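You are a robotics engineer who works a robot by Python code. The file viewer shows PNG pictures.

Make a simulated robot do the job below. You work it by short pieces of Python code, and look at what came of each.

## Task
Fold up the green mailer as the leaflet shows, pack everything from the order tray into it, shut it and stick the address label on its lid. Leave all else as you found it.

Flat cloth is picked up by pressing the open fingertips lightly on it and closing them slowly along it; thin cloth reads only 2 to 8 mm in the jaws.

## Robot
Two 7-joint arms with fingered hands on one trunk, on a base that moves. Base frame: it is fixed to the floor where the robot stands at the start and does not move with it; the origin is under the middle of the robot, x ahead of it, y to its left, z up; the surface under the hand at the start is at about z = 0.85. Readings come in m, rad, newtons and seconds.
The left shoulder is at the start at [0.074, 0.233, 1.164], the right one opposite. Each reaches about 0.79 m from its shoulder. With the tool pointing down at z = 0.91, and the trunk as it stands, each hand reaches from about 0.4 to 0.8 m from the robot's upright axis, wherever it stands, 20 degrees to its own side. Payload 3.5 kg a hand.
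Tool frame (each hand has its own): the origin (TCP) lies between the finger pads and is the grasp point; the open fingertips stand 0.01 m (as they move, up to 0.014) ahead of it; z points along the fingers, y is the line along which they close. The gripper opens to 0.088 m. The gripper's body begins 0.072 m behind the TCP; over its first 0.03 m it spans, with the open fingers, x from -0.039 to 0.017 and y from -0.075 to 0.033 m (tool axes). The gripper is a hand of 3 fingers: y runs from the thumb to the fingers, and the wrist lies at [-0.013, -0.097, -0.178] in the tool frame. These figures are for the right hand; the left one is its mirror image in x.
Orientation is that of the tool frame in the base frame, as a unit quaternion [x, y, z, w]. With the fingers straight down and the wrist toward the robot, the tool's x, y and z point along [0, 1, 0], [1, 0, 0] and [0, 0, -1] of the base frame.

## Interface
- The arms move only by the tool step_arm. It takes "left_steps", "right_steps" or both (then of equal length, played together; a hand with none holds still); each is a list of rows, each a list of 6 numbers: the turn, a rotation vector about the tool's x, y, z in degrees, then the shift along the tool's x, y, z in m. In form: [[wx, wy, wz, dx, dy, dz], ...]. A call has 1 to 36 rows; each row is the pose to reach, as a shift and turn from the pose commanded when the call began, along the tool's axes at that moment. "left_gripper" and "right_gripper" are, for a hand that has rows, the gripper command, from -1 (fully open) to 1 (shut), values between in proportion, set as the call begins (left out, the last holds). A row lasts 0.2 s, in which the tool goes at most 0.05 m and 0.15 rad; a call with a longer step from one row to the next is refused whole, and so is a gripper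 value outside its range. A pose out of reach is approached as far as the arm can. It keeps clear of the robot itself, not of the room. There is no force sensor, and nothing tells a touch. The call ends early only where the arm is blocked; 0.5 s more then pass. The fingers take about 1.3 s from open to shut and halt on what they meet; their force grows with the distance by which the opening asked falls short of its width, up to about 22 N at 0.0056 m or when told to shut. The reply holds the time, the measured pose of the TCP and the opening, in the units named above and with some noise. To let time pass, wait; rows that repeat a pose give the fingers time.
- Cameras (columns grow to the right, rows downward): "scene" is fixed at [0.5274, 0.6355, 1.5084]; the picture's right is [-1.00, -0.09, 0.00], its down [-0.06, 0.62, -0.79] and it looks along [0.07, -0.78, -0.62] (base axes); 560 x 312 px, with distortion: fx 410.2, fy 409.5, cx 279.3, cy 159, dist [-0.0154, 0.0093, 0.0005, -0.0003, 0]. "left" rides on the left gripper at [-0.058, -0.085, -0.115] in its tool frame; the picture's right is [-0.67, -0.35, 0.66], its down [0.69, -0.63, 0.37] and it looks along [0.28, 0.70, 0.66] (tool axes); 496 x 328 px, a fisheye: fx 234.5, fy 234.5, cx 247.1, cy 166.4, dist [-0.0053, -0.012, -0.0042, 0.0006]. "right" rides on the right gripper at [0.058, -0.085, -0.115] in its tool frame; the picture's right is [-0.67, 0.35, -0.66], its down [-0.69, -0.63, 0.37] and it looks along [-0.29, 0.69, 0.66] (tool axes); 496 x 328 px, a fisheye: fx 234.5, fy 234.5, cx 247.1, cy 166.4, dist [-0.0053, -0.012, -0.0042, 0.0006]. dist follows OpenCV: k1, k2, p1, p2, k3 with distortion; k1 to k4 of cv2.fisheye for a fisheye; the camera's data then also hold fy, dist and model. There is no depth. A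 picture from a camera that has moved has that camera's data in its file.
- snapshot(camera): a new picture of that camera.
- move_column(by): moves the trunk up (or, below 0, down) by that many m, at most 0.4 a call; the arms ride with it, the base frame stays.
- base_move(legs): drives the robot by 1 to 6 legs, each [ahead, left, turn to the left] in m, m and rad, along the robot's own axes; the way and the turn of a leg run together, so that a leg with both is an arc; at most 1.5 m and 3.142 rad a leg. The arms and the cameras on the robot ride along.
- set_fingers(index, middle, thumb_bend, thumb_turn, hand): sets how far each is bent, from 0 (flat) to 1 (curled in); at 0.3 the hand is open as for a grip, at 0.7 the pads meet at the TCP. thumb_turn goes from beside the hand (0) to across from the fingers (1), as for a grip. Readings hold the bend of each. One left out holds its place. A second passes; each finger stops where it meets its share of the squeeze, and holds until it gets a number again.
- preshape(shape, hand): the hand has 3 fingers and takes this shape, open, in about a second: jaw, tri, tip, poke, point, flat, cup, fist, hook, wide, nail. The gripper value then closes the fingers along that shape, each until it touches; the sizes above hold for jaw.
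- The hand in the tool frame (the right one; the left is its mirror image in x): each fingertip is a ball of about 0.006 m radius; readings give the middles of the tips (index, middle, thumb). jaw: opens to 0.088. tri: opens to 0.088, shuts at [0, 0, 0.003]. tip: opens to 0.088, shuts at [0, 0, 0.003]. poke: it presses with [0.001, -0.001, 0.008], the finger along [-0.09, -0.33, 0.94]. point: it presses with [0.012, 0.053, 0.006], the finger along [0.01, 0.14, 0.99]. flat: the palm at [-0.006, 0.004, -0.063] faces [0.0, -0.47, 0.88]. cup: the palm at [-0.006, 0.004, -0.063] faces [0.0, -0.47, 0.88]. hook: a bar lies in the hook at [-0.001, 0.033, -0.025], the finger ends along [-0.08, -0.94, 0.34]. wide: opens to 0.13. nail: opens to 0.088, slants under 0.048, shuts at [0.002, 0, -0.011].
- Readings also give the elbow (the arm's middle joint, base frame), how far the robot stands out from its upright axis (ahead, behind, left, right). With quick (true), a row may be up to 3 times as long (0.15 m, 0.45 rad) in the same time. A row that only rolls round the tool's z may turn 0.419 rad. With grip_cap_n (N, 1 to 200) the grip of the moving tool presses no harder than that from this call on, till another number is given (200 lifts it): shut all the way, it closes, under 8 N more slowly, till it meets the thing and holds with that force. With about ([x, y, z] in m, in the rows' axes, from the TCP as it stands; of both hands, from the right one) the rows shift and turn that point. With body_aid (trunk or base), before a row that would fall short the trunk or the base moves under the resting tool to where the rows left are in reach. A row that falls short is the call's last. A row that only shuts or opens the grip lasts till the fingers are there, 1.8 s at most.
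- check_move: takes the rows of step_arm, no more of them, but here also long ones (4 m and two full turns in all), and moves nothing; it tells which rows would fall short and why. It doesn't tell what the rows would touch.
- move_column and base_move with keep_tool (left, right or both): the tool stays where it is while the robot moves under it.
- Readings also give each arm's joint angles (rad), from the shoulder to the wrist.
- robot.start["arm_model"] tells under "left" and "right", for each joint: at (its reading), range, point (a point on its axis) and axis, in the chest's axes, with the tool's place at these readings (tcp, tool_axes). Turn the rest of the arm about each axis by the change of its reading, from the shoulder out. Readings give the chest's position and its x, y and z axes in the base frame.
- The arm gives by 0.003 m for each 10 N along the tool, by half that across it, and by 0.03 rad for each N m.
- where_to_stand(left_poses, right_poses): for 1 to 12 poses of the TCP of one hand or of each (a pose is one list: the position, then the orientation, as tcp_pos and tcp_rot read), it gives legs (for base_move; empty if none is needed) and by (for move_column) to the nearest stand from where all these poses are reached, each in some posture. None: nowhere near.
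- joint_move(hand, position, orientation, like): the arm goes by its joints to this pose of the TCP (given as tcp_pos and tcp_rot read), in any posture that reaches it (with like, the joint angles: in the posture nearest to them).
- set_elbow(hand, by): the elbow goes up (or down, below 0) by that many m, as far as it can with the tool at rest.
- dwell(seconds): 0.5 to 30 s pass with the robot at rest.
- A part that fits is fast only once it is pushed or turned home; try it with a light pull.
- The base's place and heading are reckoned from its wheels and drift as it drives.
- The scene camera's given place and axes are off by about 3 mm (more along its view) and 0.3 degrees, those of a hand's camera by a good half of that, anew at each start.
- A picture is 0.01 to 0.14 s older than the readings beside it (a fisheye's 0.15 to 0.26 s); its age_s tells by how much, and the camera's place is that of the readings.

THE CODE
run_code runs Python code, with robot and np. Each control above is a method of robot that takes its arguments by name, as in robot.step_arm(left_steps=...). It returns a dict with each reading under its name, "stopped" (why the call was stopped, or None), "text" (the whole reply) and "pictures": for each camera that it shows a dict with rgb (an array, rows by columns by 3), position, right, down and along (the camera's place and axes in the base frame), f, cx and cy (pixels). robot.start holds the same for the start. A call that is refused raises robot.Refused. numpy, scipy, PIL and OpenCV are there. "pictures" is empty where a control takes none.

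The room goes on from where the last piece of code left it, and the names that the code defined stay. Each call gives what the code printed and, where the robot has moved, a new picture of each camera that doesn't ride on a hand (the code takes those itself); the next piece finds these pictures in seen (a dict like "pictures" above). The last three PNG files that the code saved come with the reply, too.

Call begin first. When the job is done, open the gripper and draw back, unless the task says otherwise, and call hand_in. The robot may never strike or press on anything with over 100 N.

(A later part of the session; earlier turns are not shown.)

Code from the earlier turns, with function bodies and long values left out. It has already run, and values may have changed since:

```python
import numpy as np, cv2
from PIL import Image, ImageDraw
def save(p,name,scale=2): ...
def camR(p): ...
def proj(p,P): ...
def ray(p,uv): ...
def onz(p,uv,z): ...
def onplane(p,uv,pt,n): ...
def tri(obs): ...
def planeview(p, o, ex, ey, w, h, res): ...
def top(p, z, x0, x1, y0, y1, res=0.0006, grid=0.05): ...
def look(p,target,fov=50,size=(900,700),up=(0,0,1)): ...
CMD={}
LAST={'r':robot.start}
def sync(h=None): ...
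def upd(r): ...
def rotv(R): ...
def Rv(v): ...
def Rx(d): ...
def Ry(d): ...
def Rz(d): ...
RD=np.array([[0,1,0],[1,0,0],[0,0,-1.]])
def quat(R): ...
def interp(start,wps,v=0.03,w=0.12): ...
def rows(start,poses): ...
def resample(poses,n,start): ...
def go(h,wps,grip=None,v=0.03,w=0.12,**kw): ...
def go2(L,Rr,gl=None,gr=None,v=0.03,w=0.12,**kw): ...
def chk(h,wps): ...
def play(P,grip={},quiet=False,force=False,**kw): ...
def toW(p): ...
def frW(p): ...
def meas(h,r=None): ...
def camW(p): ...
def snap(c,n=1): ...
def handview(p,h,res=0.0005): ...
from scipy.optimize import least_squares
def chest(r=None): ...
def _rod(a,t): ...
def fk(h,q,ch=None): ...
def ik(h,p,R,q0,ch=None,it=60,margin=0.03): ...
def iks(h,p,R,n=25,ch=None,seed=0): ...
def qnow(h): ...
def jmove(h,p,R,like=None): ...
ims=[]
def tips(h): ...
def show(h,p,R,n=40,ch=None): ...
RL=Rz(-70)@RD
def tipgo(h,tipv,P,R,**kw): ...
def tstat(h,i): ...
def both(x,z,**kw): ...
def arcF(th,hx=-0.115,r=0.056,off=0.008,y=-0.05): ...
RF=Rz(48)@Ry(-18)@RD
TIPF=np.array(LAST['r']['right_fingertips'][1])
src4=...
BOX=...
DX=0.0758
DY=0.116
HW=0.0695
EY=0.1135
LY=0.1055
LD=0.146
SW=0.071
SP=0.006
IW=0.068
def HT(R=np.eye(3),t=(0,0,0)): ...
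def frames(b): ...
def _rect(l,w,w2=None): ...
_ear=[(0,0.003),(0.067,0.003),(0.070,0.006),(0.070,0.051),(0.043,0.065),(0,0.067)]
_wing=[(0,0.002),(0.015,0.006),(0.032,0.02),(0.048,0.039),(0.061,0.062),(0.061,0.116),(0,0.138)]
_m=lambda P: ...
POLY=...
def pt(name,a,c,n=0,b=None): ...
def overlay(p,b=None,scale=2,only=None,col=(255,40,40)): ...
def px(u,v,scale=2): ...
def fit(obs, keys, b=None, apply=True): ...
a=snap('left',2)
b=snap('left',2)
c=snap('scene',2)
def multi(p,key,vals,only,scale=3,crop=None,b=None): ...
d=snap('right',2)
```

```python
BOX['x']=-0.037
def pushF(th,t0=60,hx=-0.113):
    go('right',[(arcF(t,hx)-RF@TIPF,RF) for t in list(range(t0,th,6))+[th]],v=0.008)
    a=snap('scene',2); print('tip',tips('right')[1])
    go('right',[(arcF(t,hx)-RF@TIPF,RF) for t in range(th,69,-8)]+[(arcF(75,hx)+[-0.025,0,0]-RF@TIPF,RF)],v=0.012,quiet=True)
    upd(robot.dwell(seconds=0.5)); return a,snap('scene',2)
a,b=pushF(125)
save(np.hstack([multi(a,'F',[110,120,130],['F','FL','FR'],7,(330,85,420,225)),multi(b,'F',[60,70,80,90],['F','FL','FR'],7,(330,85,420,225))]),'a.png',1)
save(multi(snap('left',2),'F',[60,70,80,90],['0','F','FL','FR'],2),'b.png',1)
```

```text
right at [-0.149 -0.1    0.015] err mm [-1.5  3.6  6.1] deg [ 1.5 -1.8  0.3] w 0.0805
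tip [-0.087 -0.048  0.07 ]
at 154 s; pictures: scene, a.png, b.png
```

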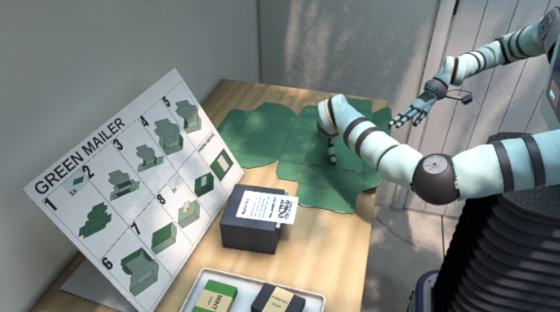

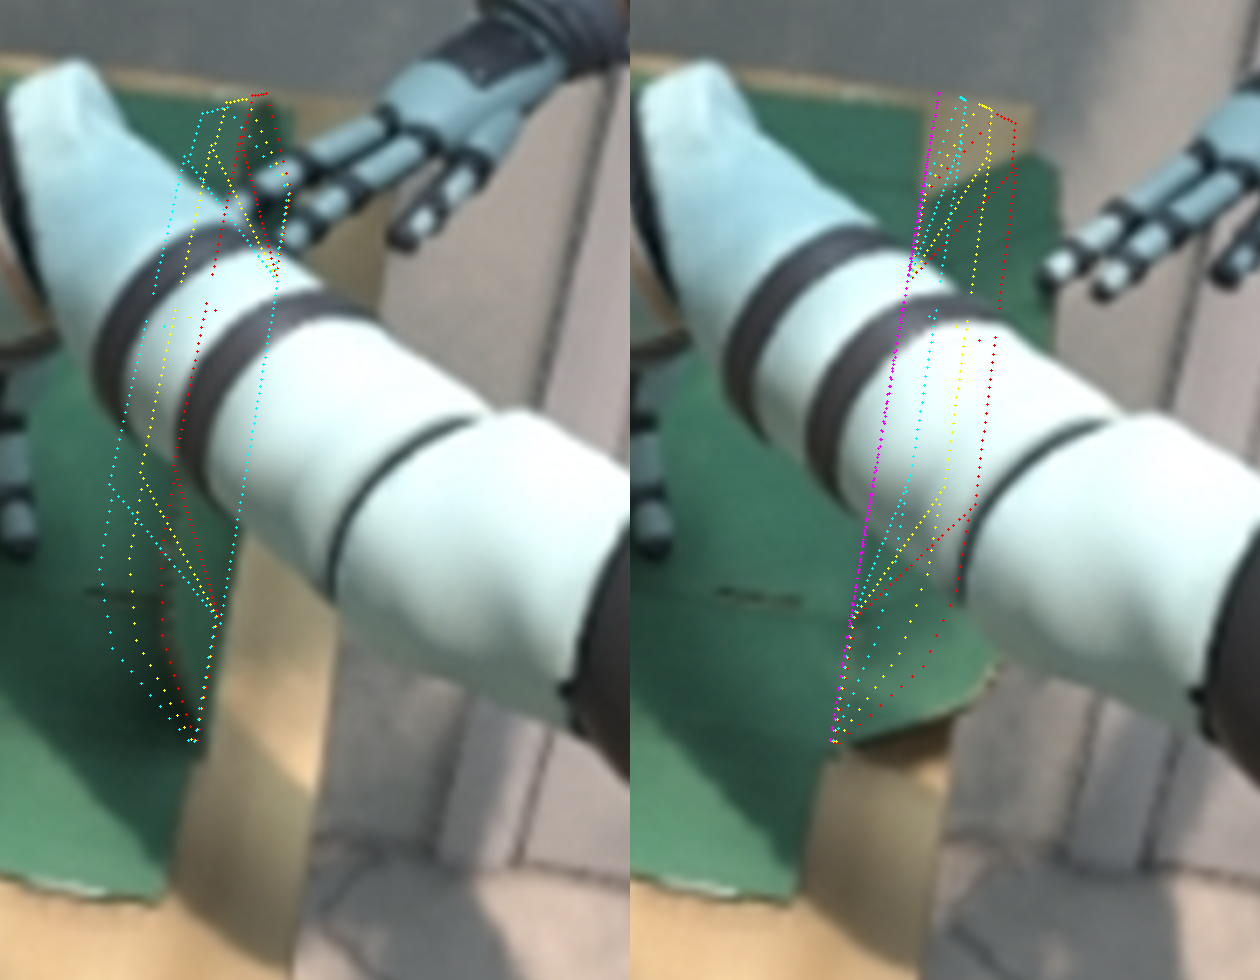

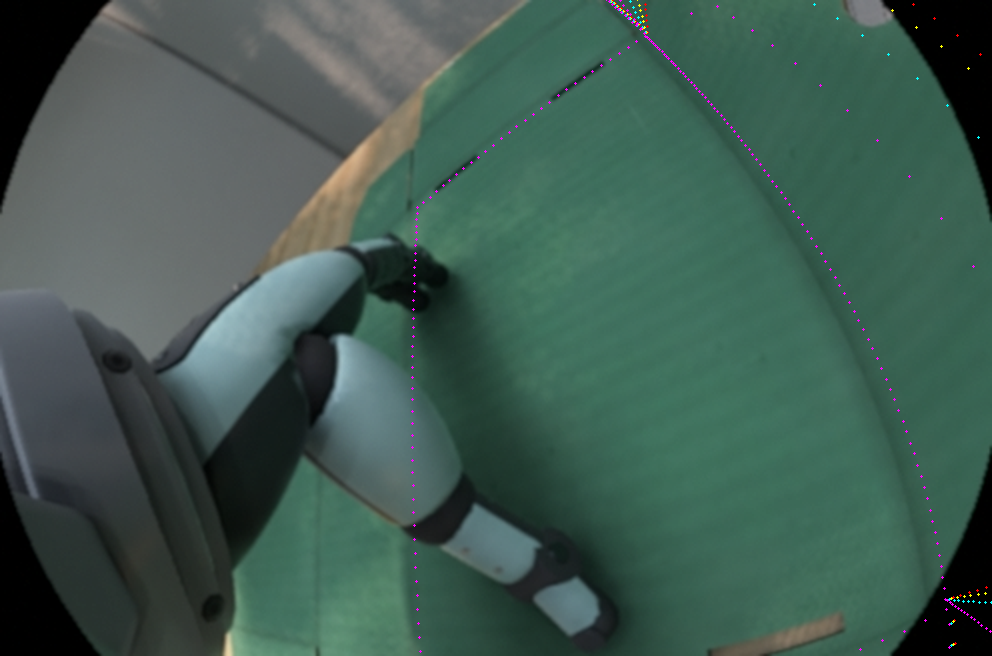

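```python
print(tips('right'))
tipgo('right',TIPF,[-0.17,-0.05,0.10],RF,v=0.01)
upd(robot.dwell(seconds=1))
b=snap('scene',2)
save(multi(b,'F',[40,50,60,70,80],['F','FL','FR'],7,(330,85,420,225)),'a.png',1)
save(multi(snap('right',2),'F',[40,50,60,70,80],['0','F','FL','FR'],2),'b.png',1)
```

```text
[[-0.184 -0.044  0.056]
 [-0.164 -0.049  0.054]
 [-0.226 -0.056  0.063]]
right at [-0.232 -0.103  0.056] err mm [-1.7  0.9 -1.8] deg [-0.  -0.2 -0. ] w 0.0805
at 156 s; pictures: scene, a.png, b.png
```

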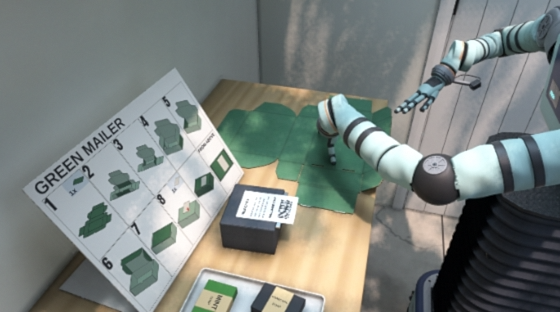

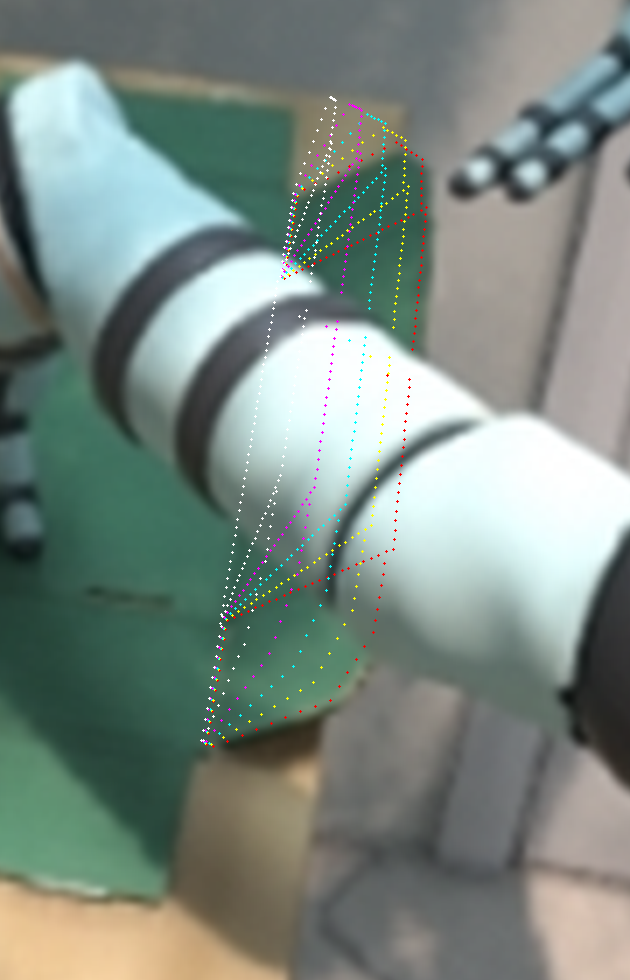

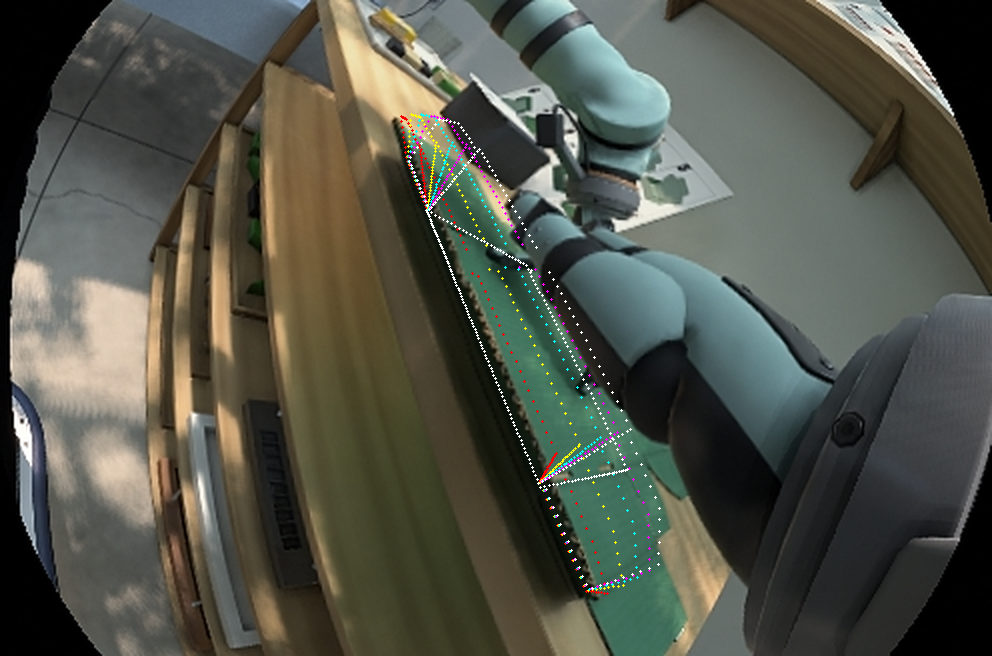

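```python
tipgo('right',TIPF,[-0.205,-0.05,0.08],RF,quiet=True)
tipgo('right',TIPF,[-0.205,-0.05,0.018],RF,quiet=True)
upd(robot.dwell(seconds=0.5)); sync('right'); TIPF=np.array(LAST['r']['right_fingertips'][1]); print(TIPF)
def aF(t): return (arcF(t,-0.112,r=0.047)-RF@TIPF,RF)
go('right',[aF(30),aF(40),aF(50)],v=0.008,quiet=True)
ims=[]
for t in [60,75,90,100,110]:
    go('right',[aF(t-5),aF(t)],v=0.005,quiet=True); upd(robot.dwell(seconds=0.5)); print(t,tstat('right',1))
    ims.append(multi(snap('scene',1),'F',[t],['F','FL','FR'],4,(330,85,420,225)))
save(np.hstack(ims),'a.png',1)
save(multi(snap('right',1),'F',[110],['0','F','FL','FR'],2),'b.png',1)
save(multi(snap('left',1),'F',[110],['0','F','FL','FR'],2),'c.png',1)
```

```text
Traceback (most recent call last):
  File "code33", line 2, in <module>
    tipgo('right',TIPF,[-0.205,-0.05,0.08],RF,quiet=True)
    ~~~~~^^^^^^^^^^^^^^^^^^^^^^^^^^^^^^^^^^^^^^^^^^^^^^^^
  File "code22", line 6, in tipgo
    def tipgo(h,tipv,P,R,**kw): return go(h,(np.asarray(P)-R@tipv,R),**kw)
                                       ~~^^^^^^^^^^^^^^^^^^^^^^^^^^^^^^^^^
  File "code6", line 14, in play
    raise RuntimeError('CHECK: '+t)
RuntimeError: CHECK: right hand would fall short: row 1, 2 (row 1: joint 4 at its end (1 is at the shoulder); short by 0.014 m and 0.0 rad; another posture of the arm reaches the last pose; with body_aid the robot looks for a place from which the rows are in reach)
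right fingertips at the last pose, as now bent (base frame): [[0.259, -0.294, 0.931], [0.277, -0.304, 0.926], [0.214, -0.299, 0.939]]
at 156 s; pictures: scene
```

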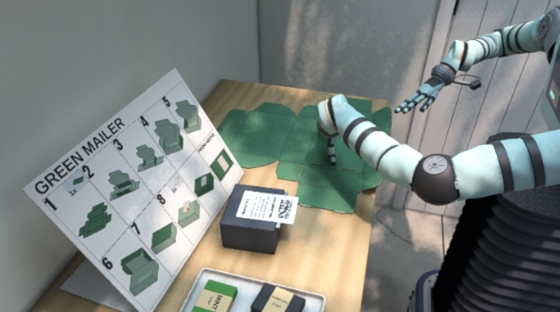

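```python
go('right',[(np.array(P)-RF@TIPF,RF) for P in [[-0.19,-0.05,0.06],[-0.195,-0.05,0.03],[-0.19,-0.05,0.012]]],v=0.015,quiet=True)
upd(robot.dwell(seconds=0.5)); sync('right'); TIPF=np.array(LAST['r']['right_fingertips'][1]); print(TIPF)
def aF(t): return (arcF(t,-0.112,r=0.047)-RF@TIPF,RF)
go('right',[aF(30),aF(40),aF(50)],v=0.008,quiet=True)
ims=[]
for t in [60,75,90,100,110]:
    go('right',[aF(t-5),aF(t)],v=0.005,quiet=True); upd(robot.dwell(seconds=0.5)); print(t,tstat('right',1))
    ims.append(multi(snap('scene',1),'F',[t],['F','FL','FR'],4,(330,85,420,225)))
save(np.hstack(ims),'a.png',1)
save(multi(snap('right',1),'F',[110],['0','F','FL','FR'],2),'b.png',1)
save(multi(snap('left',1),'F',[110],['0','F','FL','FR'],2),'c.png',1)
```

```text
[-0.009  0.089 -0.014]
60 (array([-144.7,  -51.8,   42.5]), [-0.0087, 0.0912, -0.02], array([-1.6, -2.4, -1.3]), array([ 0.1, -0.2,  0.2]))
75 (array([-134.8,  -51.3,   44.5]), [-0.0084, 0.0886, -0.016], array([-0.9, -1.5, -1.4]), array([ 0. , -0.3,  0.4]))
90 (array([-121.4,  -49.9,   48. ]), [-0.0095, 0.0887, -0.0157], array([-0.5,  0.6, -1.2]), array([-0.1, -0.3,  0.3]))
100 (array([-114.3,  -49.8,   54.6]), [-0.0087, 0.0901, -0.0199], array([-0.9,  0.1,  0.1]), array([ 0. , -0.3,  0.4]))
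110 (array([-105.4,  -50.3,   54.2]), [-0.0098, 0.0899, -0.0181], array([-1.1,  0.1,  1.9]), array([ 0.2, -0.5,  0.5]))
at 169 s; pictures: scene, a.png, b.png, c.png
```

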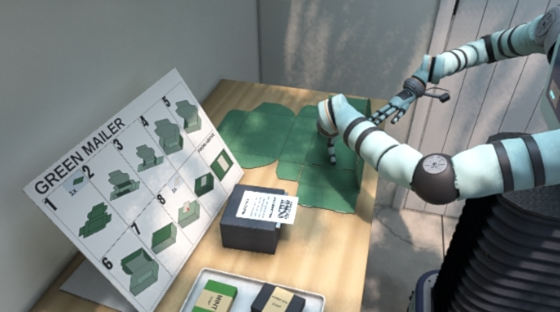

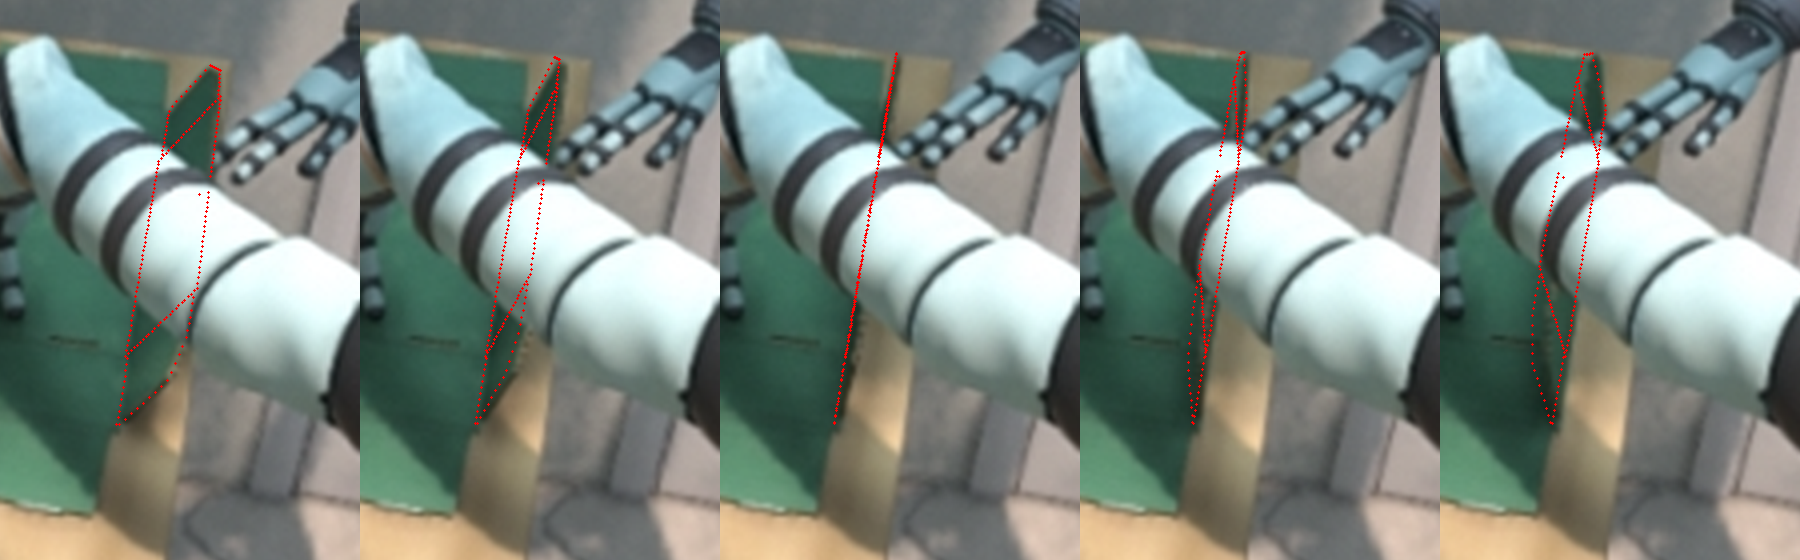

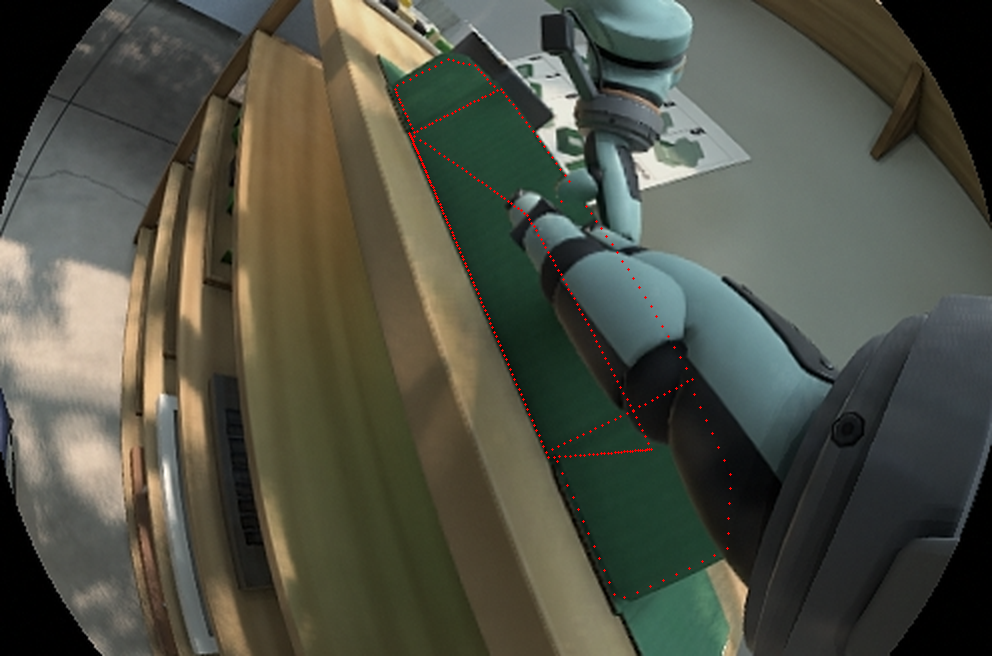

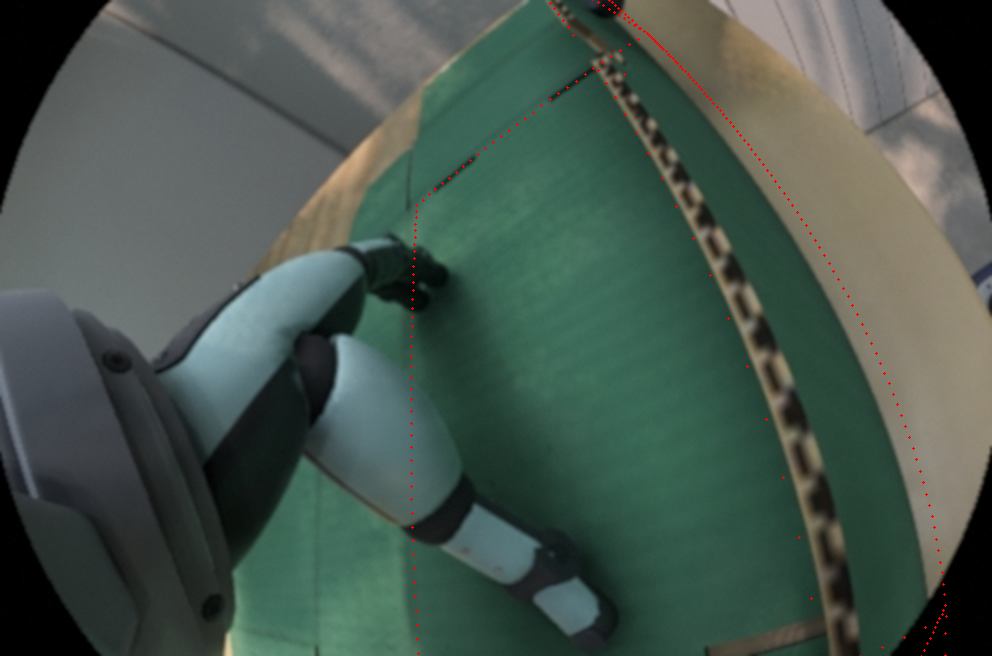

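```python
def aF(t): return (arcF(t,-0.110,r=0.044)-RF@TIPF,RF)
ims=[]
for t in [115,122,130]:
    go('right',[aF(t-3),aF(t)],v=0.005,quiet=True); upd(robot.dwell(seconds=0.5)); print(t,tstat('right',1))
    ims.append(multi(snap('scene',1),'F',[t],['F','FL','FR'],4,(330,85,420,225)))
save(np.hstack(ims),'a.png',1)
save(multi(snap('left',1),'F',[110,120,130],['0','F','FL','FR'],2),'c.png',1)
```

```text
115 (array([-101.4,  -48.6,   48.1]), [-0.0082, 0.0898, -0.015], array([-1.4,  0.4,  2.1]), array([ 0.4, -0.5,  0.4]))
122 (array([-96.5, -49.3,  48.9]), [-0.0092, 0.0899, -0.0183], array([-1.7,  1. ,  1.5]), array([ 0.3, -0.6,  0.4]))
130 (array([-90.7, -50.3,  44.4]), [-0.0096, 0.0892, -0.0169], array([-1.9,  0.5,  1.3]), array([ 0.3, -0.5,  0.3]))
at 173 s; pictures: scene, a.png, c.png
```

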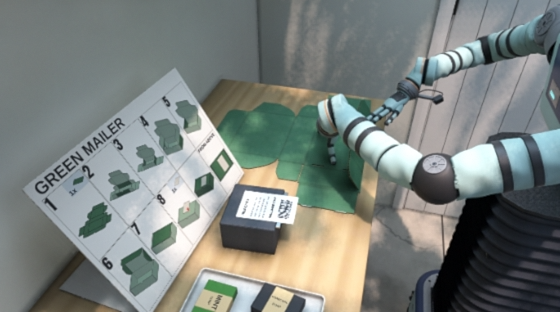

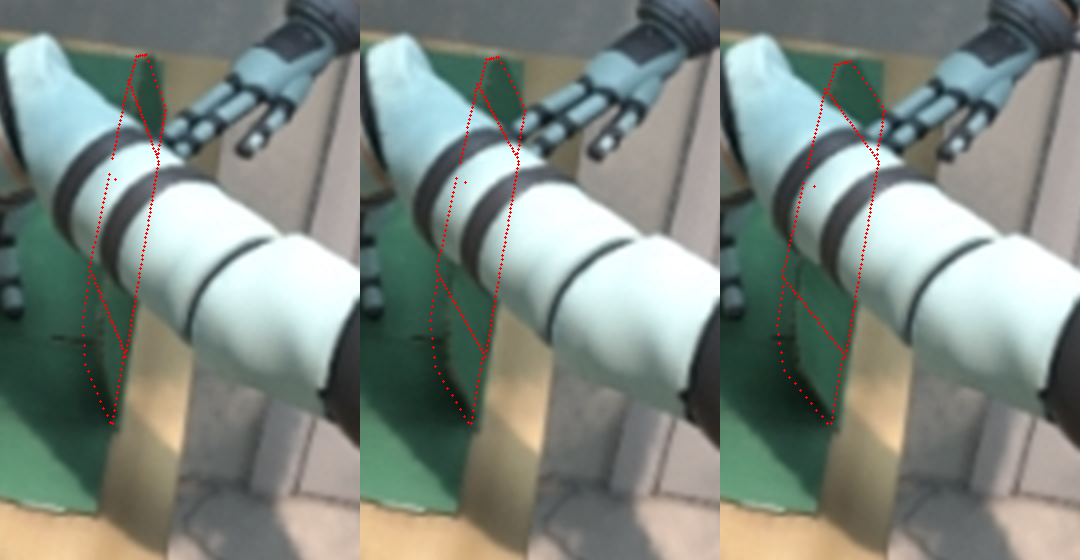

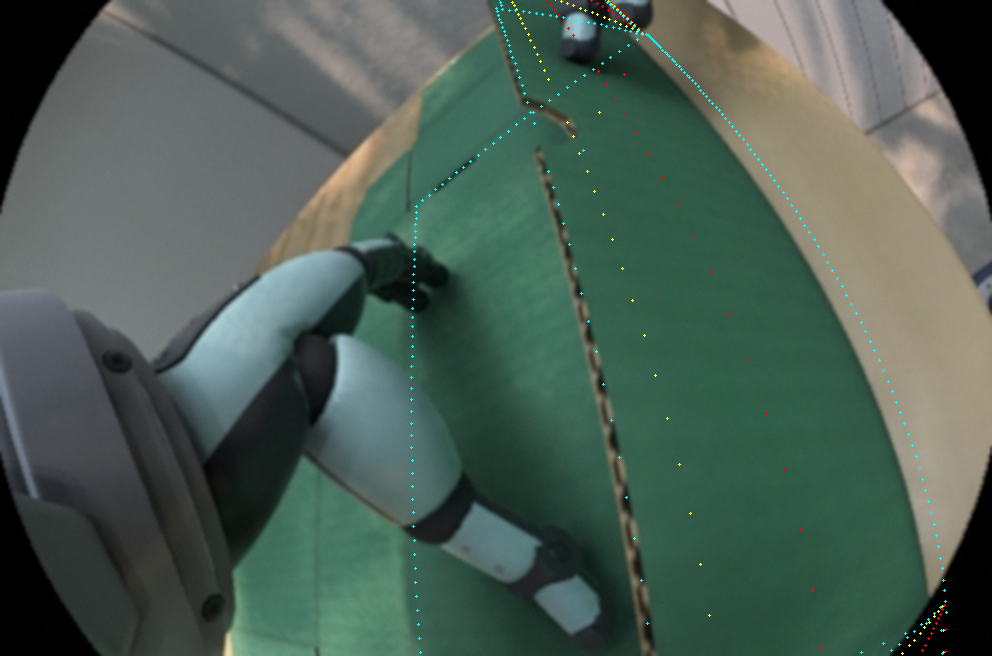

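```python
ims=[]
for t in [110,95,80,60,40]:
    go('right',[aF(t+10),aF(t+5),aF(t)],v=0.005,quiet=True); upd(robot.dwell(seconds=0.5)); print(t,tstat('right',1))
    ims.append(multi(snap('scene',1),'F',[t],['F','FL','FR'],4,(330,85,420,225)))
save(np.hstack(ims),'a.png',1)
save(multi(snap('left',1),'F',[60,70,80,90],['0','F','FL','FR'],2),'c.png',1)
save(multi(snap('scene',2),'F',[60,70,80,90],['F','FL','FR'],7,(330,85,420,225)),'b.png',1)
```

```text
110 (array([-104.3,  -52.7,   39.8]), [-0.0089, 0.0853, -0.0113], array([ 0.5, -0.9, -1.3]), array([ 0.1, -0.2,  0. ]))
95 (array([-115. ,  -50.3,   47.3]), [-0.0091, 0.0898, -0.0169], array([-0.5, -0.2, -0.8]), array([-0. , -0.1, -0.1]))
80 (array([-127.1,  -51.1,   38.1]), [-0.0092, 0.087, -0.0118], array([-0.7,  0. , -1.7]), array([ 0. ,  0. , -0.2]))
60 (array([-140.3,  -51. ,   33.4]), [-0.009, 0.0868, -0.014], array([ 0.2,  0.7, -0.5]), array([ 0. ,  0. , -0.2]))
40 (array([-148.9,  -51.2,   25.9]), [-0.0095, 0.0899, -0.0171], array([-0.2, -0.7,  0. ]), array([ 0. ,  0. , -0.2]))
at 181 s; pictures: scene, a.png, c.png, b.png
```

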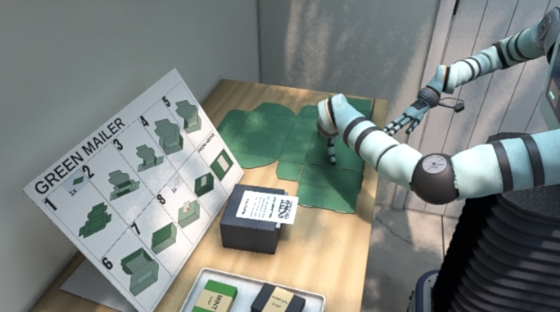

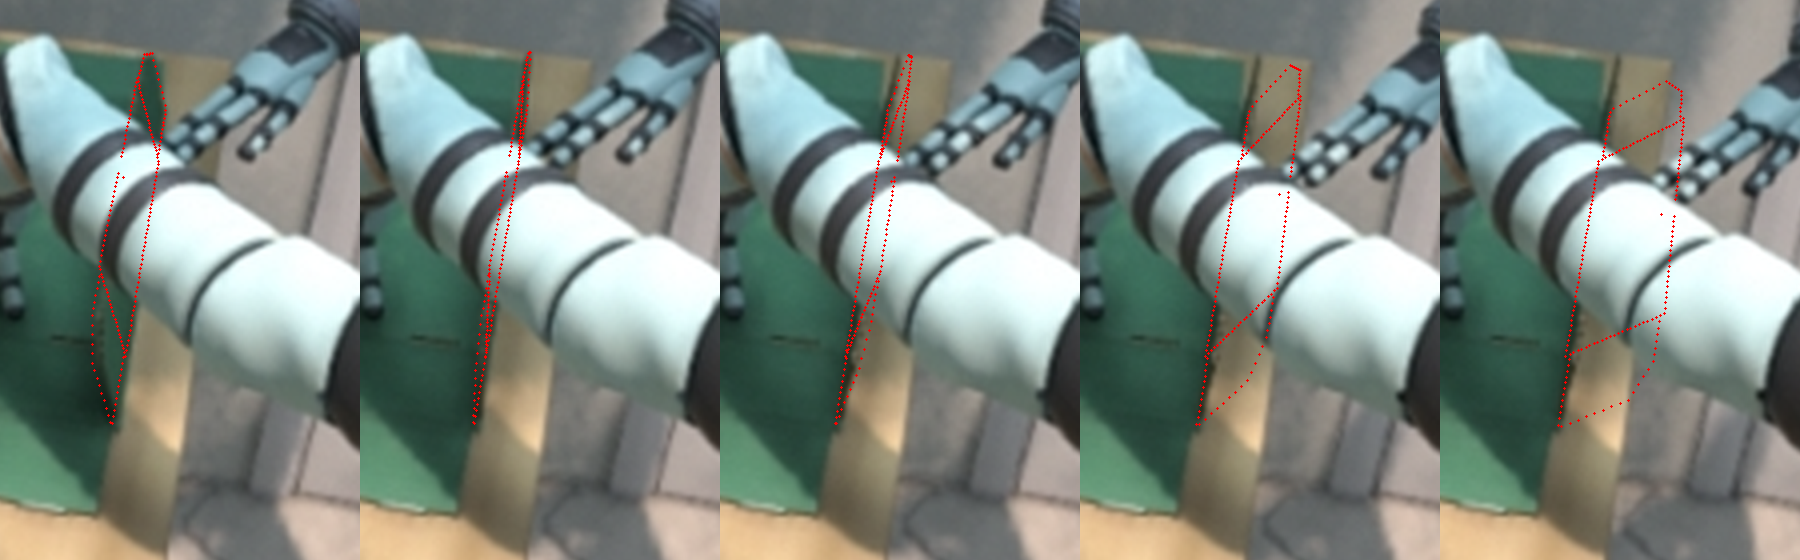

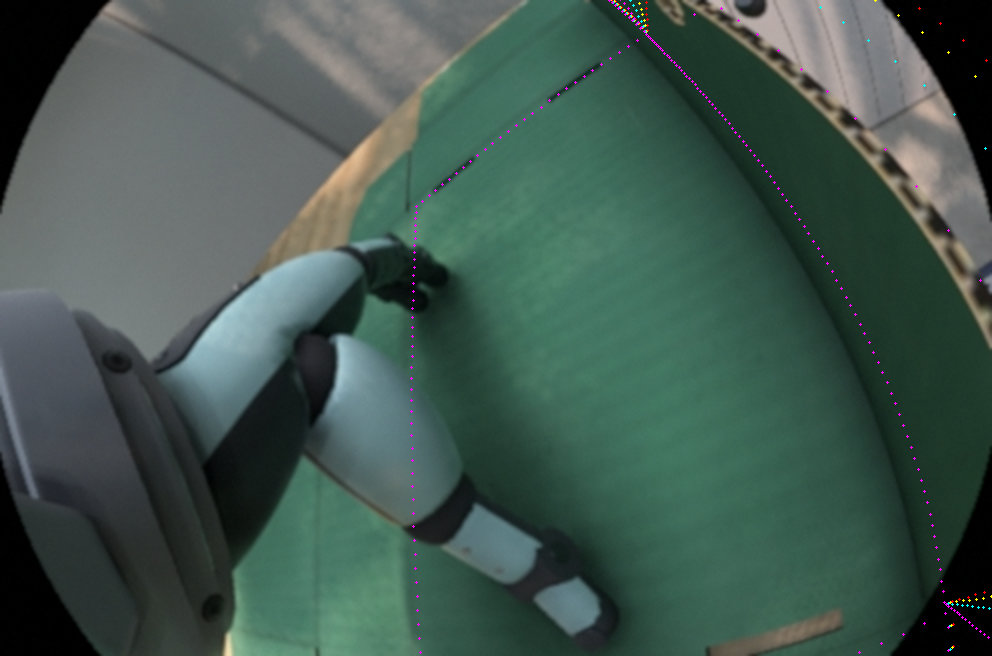

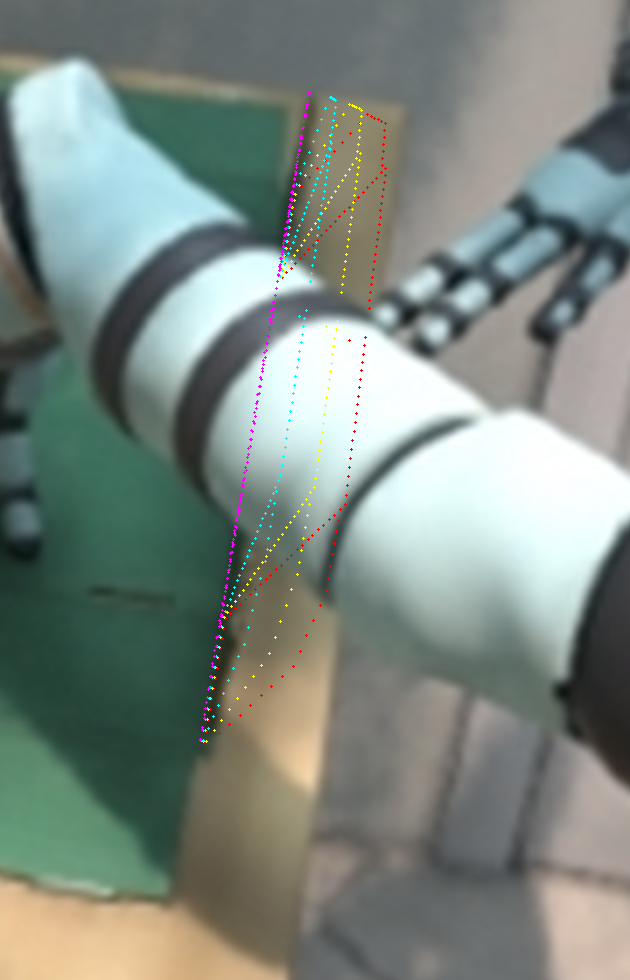

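```python
BOX['F']=88
go('right',[(np.array(P)-RF@TIPF,RF) for P in [[-0.16,-0.08,0.04],[-0.15,-0.14,0.11]]]+[(np.array([-0.12,-0.24,0.15]),Rz(20)@RD)])
go('left',[(np.array([-0.008,0.03,0.03]),RL),(np.array([-0.02,0.1,0.15]),Rz(-40)@RD)])
r=upd(robot.base_move(legs=[[0.06,0,0]])); print(r['robot x, y, heading'],r['stopped'])
upd(robot.preshape(shape='jaw',hand='left'))
for tb,tt in [(0.0,0.0),(0.7,0.0),(1.0,0.0),(1.0,0.3)]:
    for k in range(2): r=upd(robot.set_fingers(thumb_bend=tb,thumb_turn=tt,hand='right'))
    print(tb,tt,r['right_bend'],r['right_fingertips'])
sync()
a=snap('right',2); save(overlay(a),'a.png',1)
b=snap('left',2); save(overlay(b),'b.png',1)
```

```text
right at [-0.119 -0.241  0.148] err mm [ 0.5 -0.7 -2.2] deg [ 0.   0.3 -0.2] w 0.0805
left at [-0.023  0.101  0.148] err mm [-3.2  0.5 -2.2] deg [-0.4 -0.4  0.4] w 0.1291
[-0.028, -0.1622, -0.17] None
0.0 0.0 [0.0, 0.0, 0.0, 0.06] [[0.0099, 0.0809, -0.0213], [-0.0095, 0.0899, -0.0171], [0.0887, -0.0391, -0.0749]]
0.7 0.0 [0.0, 0.0, 0.34, 0.1] [[0.0099, 0.0809, -0.0213], [-0.0095, 0.0899, -0.0171], [0.0811, 0.008, -0.0531]]
1.0 0.0 [0.0, 0.0, 1.0, 0.01] [[0.0099, 0.0809, -0.0213], [-0.0095, 0.0899, -0.0171], [0.0327, 0.036, -0.0456]]
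1.0 0.3 [0.0, 0.0, 0.99, 0.06] [[0.0099, 0.0809, -0.0213], [-0.0095, 0.0899, -0.0171], [0.0336, 0.0348, -0.0399]]
at 204 s; pictures: scene, a.png, b.png
```

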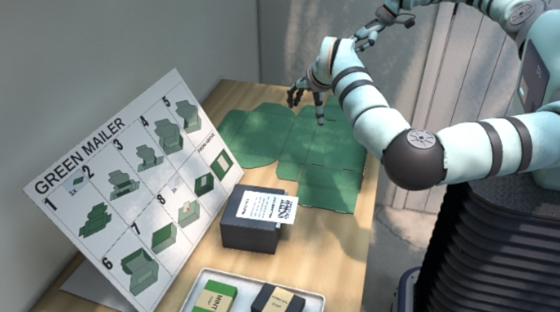

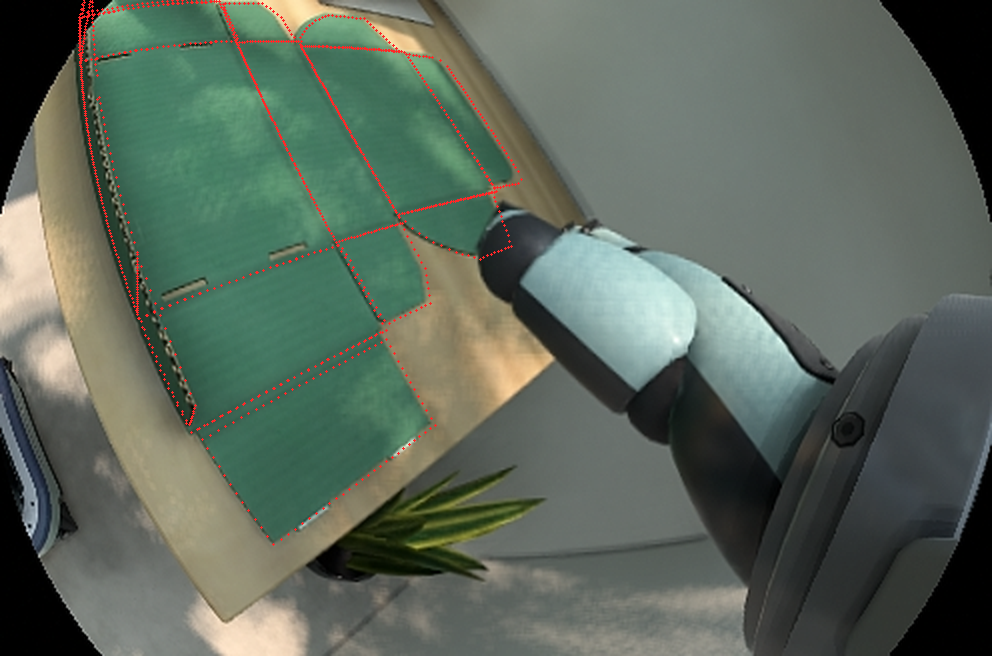

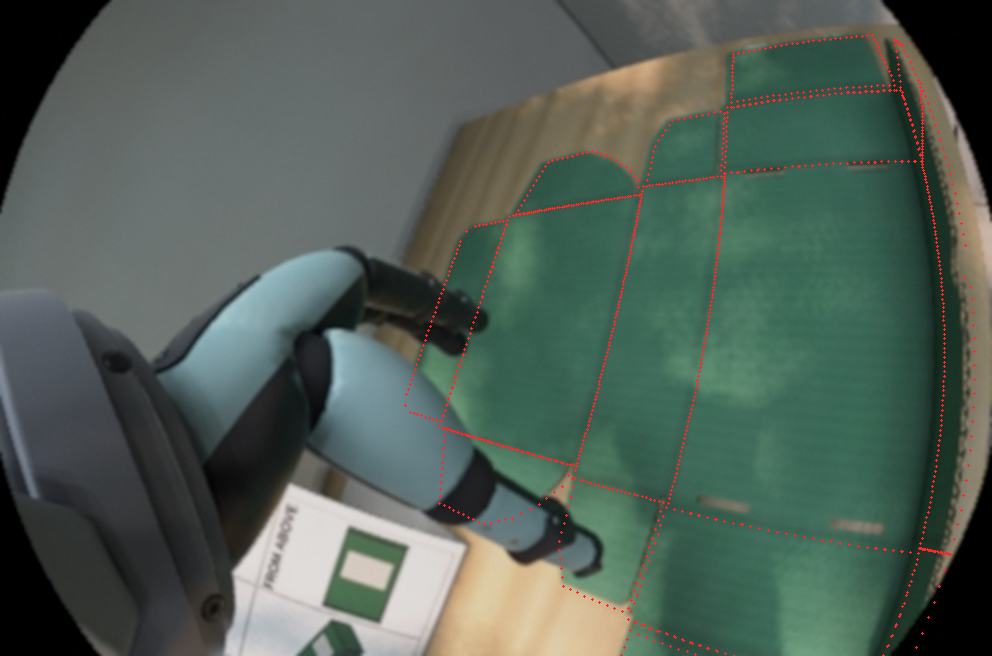

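```python
for k in range(3): r=upd(robot.set_fingers(thumb_bend=0,thumb_turn=0,hand='right'))
print(r['right_fingertips']); TIPF=np.array([-0.0092,0.0895,-0.016])
def c1(h,w): return chk(h,w).split('\n')[0][:260]
for ro in [0,-15,-30,-45]:
    R=Rx(ro)@RD
    print(ro,c1('left',[(np.array([-0.112,-0.06,0.12]),R),(np.array([-0.112,-0.06,0.05]),R),(np.array([-0.15,-0.06,0.05]),R),(np.array([-0.15,-0.06,0.09]),R)]))
def arcB(th,hx=0.0,r=0.115,off=0.008,y=-0.118):
    t=np.radians(th); return np.array([hx+r*np.cos(t)+off*np.sin(t),y,0.001+r*np.sin(t)-off*np.cos(t)])
for yaw in [70,80,90]:
    R=Rz(yaw)@Ry(-17)@RD
    print(yaw,c1('right',[(np.array([0.1,-0.22,0.1])-R@TIPF,R),(np.array([0.115,-0.19,0.012])-R@TIPF,R),(np.array([0.115,-0.118,0.012])-R@TIPF,R)]+[(arcB(t)-R@TIPF,R) for t in range(15,151,15)]))
print(qnow('left'),qnow('right'))
```

```text
[[0.0099, 0.0809, -0.0213], [-0.0095, 0.0899, -0.0171], [0.0903, -0.037, -0.074]]
0 every row is in reach
-15 every row is in reach
-30 every row is in reach
-45 every row is in reach
70 every row is in reach
80 right hand would fall short: row 2, 3 (row 2: the arm is stretched; short by 0.095 m and 0.0 rad; another posture of the arm reaches the last pose; with body_aid the robot looks for a place from which the rows are in reach)
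90 right hand would fall short: row 1, 2, 3, 4, 5 (row 1: the arm is stretched; short by 0.023 m and 0.14 rad; another posture of the arm reaches the last pose; with body_aid the robot looks for a place from which the rows are in reach)
[ 1.424  0.846 -1.035  1.667  1.597 -1.306  0.813] [ 0.808  1.503 -0.539  2.149  1.648 -1.274  0.92 ]
at 213 s; pictures: scene
```

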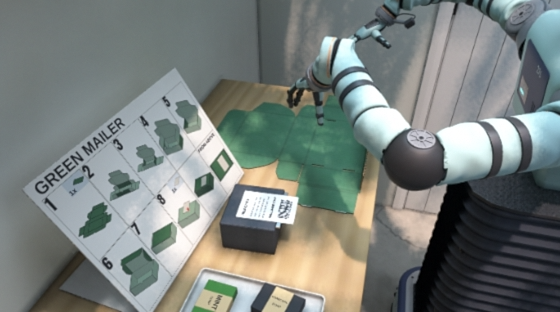

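```python
RB=Rz(65)@Ry(-17)@RD
go('right',[(np.array([0.08,-0.23,0.10])-RB@TIPF,RB)])
RG=Rx(-15)@RD
go('left',[(np.array([-0.111,-0.06,0.13]),RG)],grip=-0.1)
upd(robot.dwell(seconds=0.5)); sync()
b=snap('left',2); save(overlay(b),'b.png',1)
go('left',[(np.array([-0.111,-0.065,0.05]),RG)],v=0.015)
b=snap('left',2); save(overlay(b),'c.png',1)
a=snap('right',2); save(overlay(a),'a.png',1)
```

```text
right at [ 0.038 -0.3    0.059] err mm [ 0.4 -0.3  0.1] deg [0.1 0.1 0.2] w 0.1379
left at [-0.111 -0.062  0.13 ] err mm [-0.1 -2.  -0.2] deg [ 0.  -0.1 -0.1] w 0.0479
left at [-0.11  -0.063  0.051] err mm [0.9 1.9 1.2] deg [ 0.1 -0.  -0.2] w 0.0479
at 222 s; pictures: scene, b.png, c.png, a.png
```

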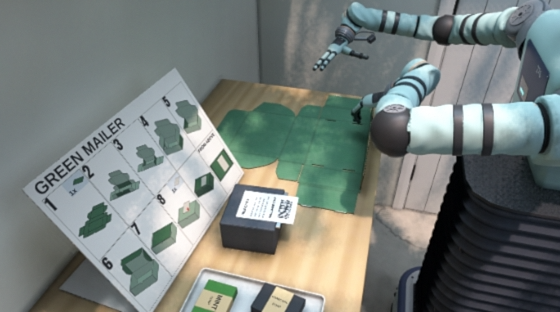

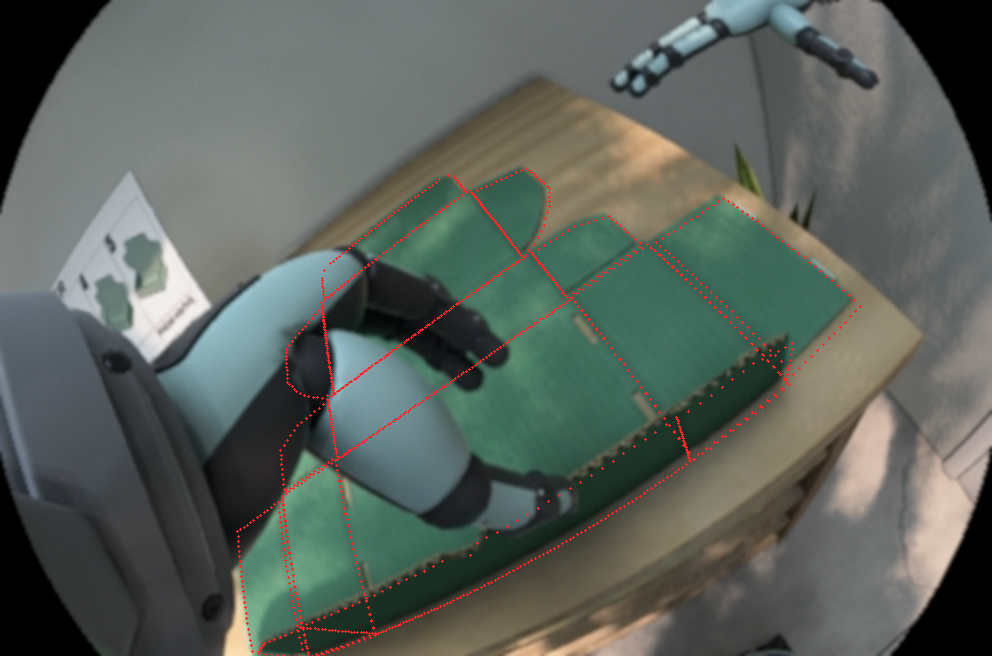

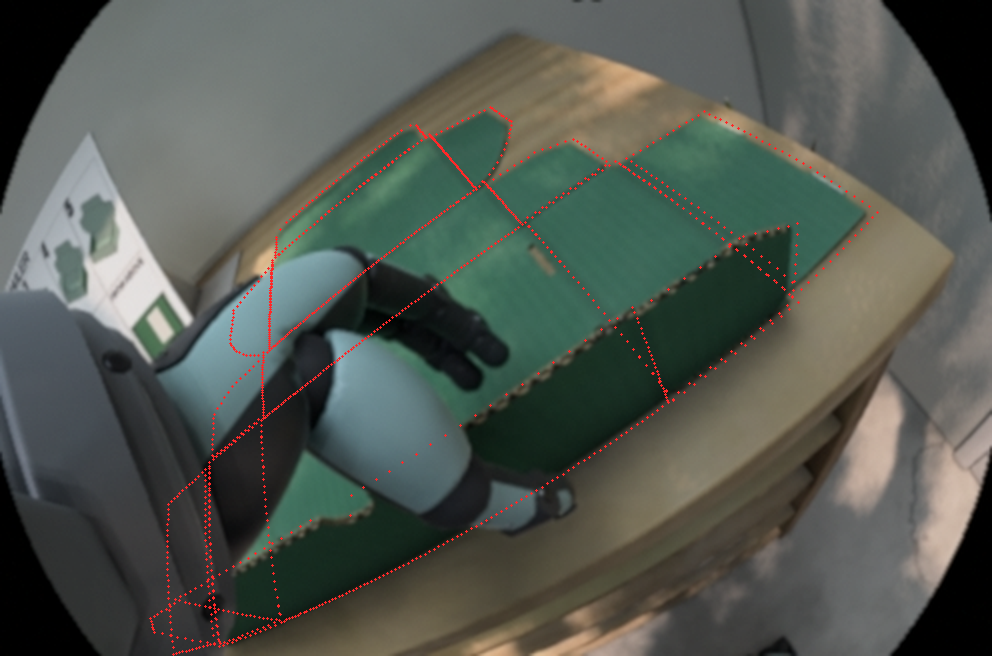

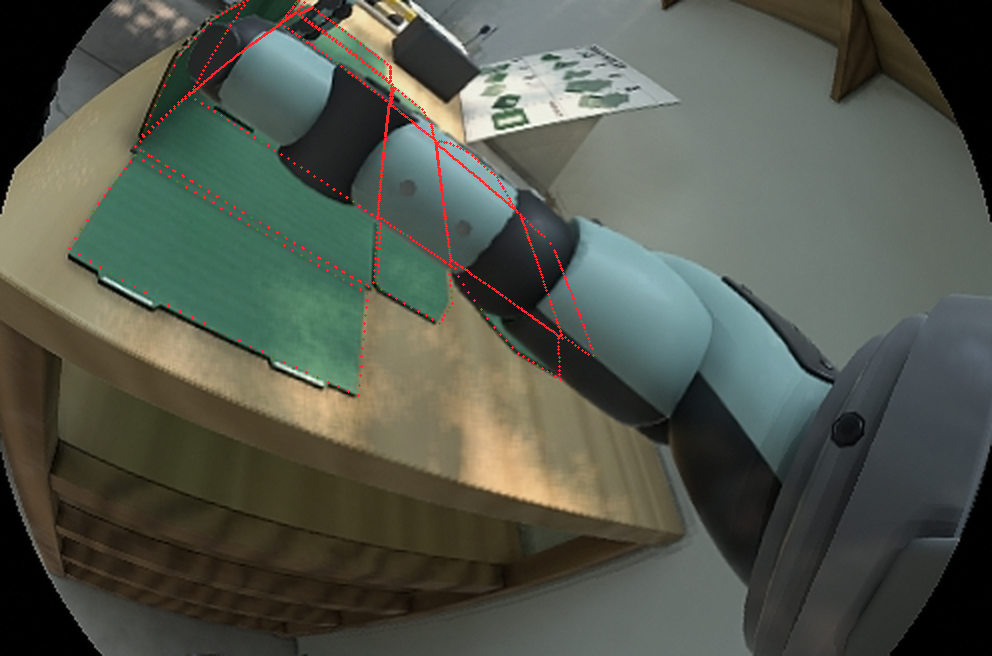

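```python
go('left',[CMD['left']]*2,grip=1,grip_cap_n=15)
print(LAST['r']['left_fingertips'])
p,R=CMD['left']; go('left',(p+[-0.035,0,0],R),v=0.006)
BOX['x']-=0.035
GP=CMD['left']
def about(pose,c,Q): return (np.asarray(c)+Q@(pose[0]-np.asarray(c)),Q@pose[1])
go('left',[about(GP,[0,0.118,0],Rx(-a)) for a in [3,6,9]],v=0.005)
b=snap('left',2); save(overlay(b),'c.png',1)
a=snap('right',2); save(a,'a.png',2)
```

```text
left at [-0.11  -0.064  0.051] err mm [0.7 1.5 1. ] deg [ 0.1 -0.  -0.1] w 0.0
[[-0.0063, 0.0037, 0.0042], [0.0096, 0.0054, 0.0032], [-0.0003, -0.0063, 0.0025]]
left at [-0.146 -0.063  0.05 ] err mm [-0.2  2.2  0.1] deg [ 0.  -0.1 -0.1] w 0.0
left at [-0.147 -0.055  0.077] err mm [-1.4  0.3 -0.5] deg [0.2 0.1 0.3] w 0.0
at 228 s; pictures: scene, c.png, a.png
```

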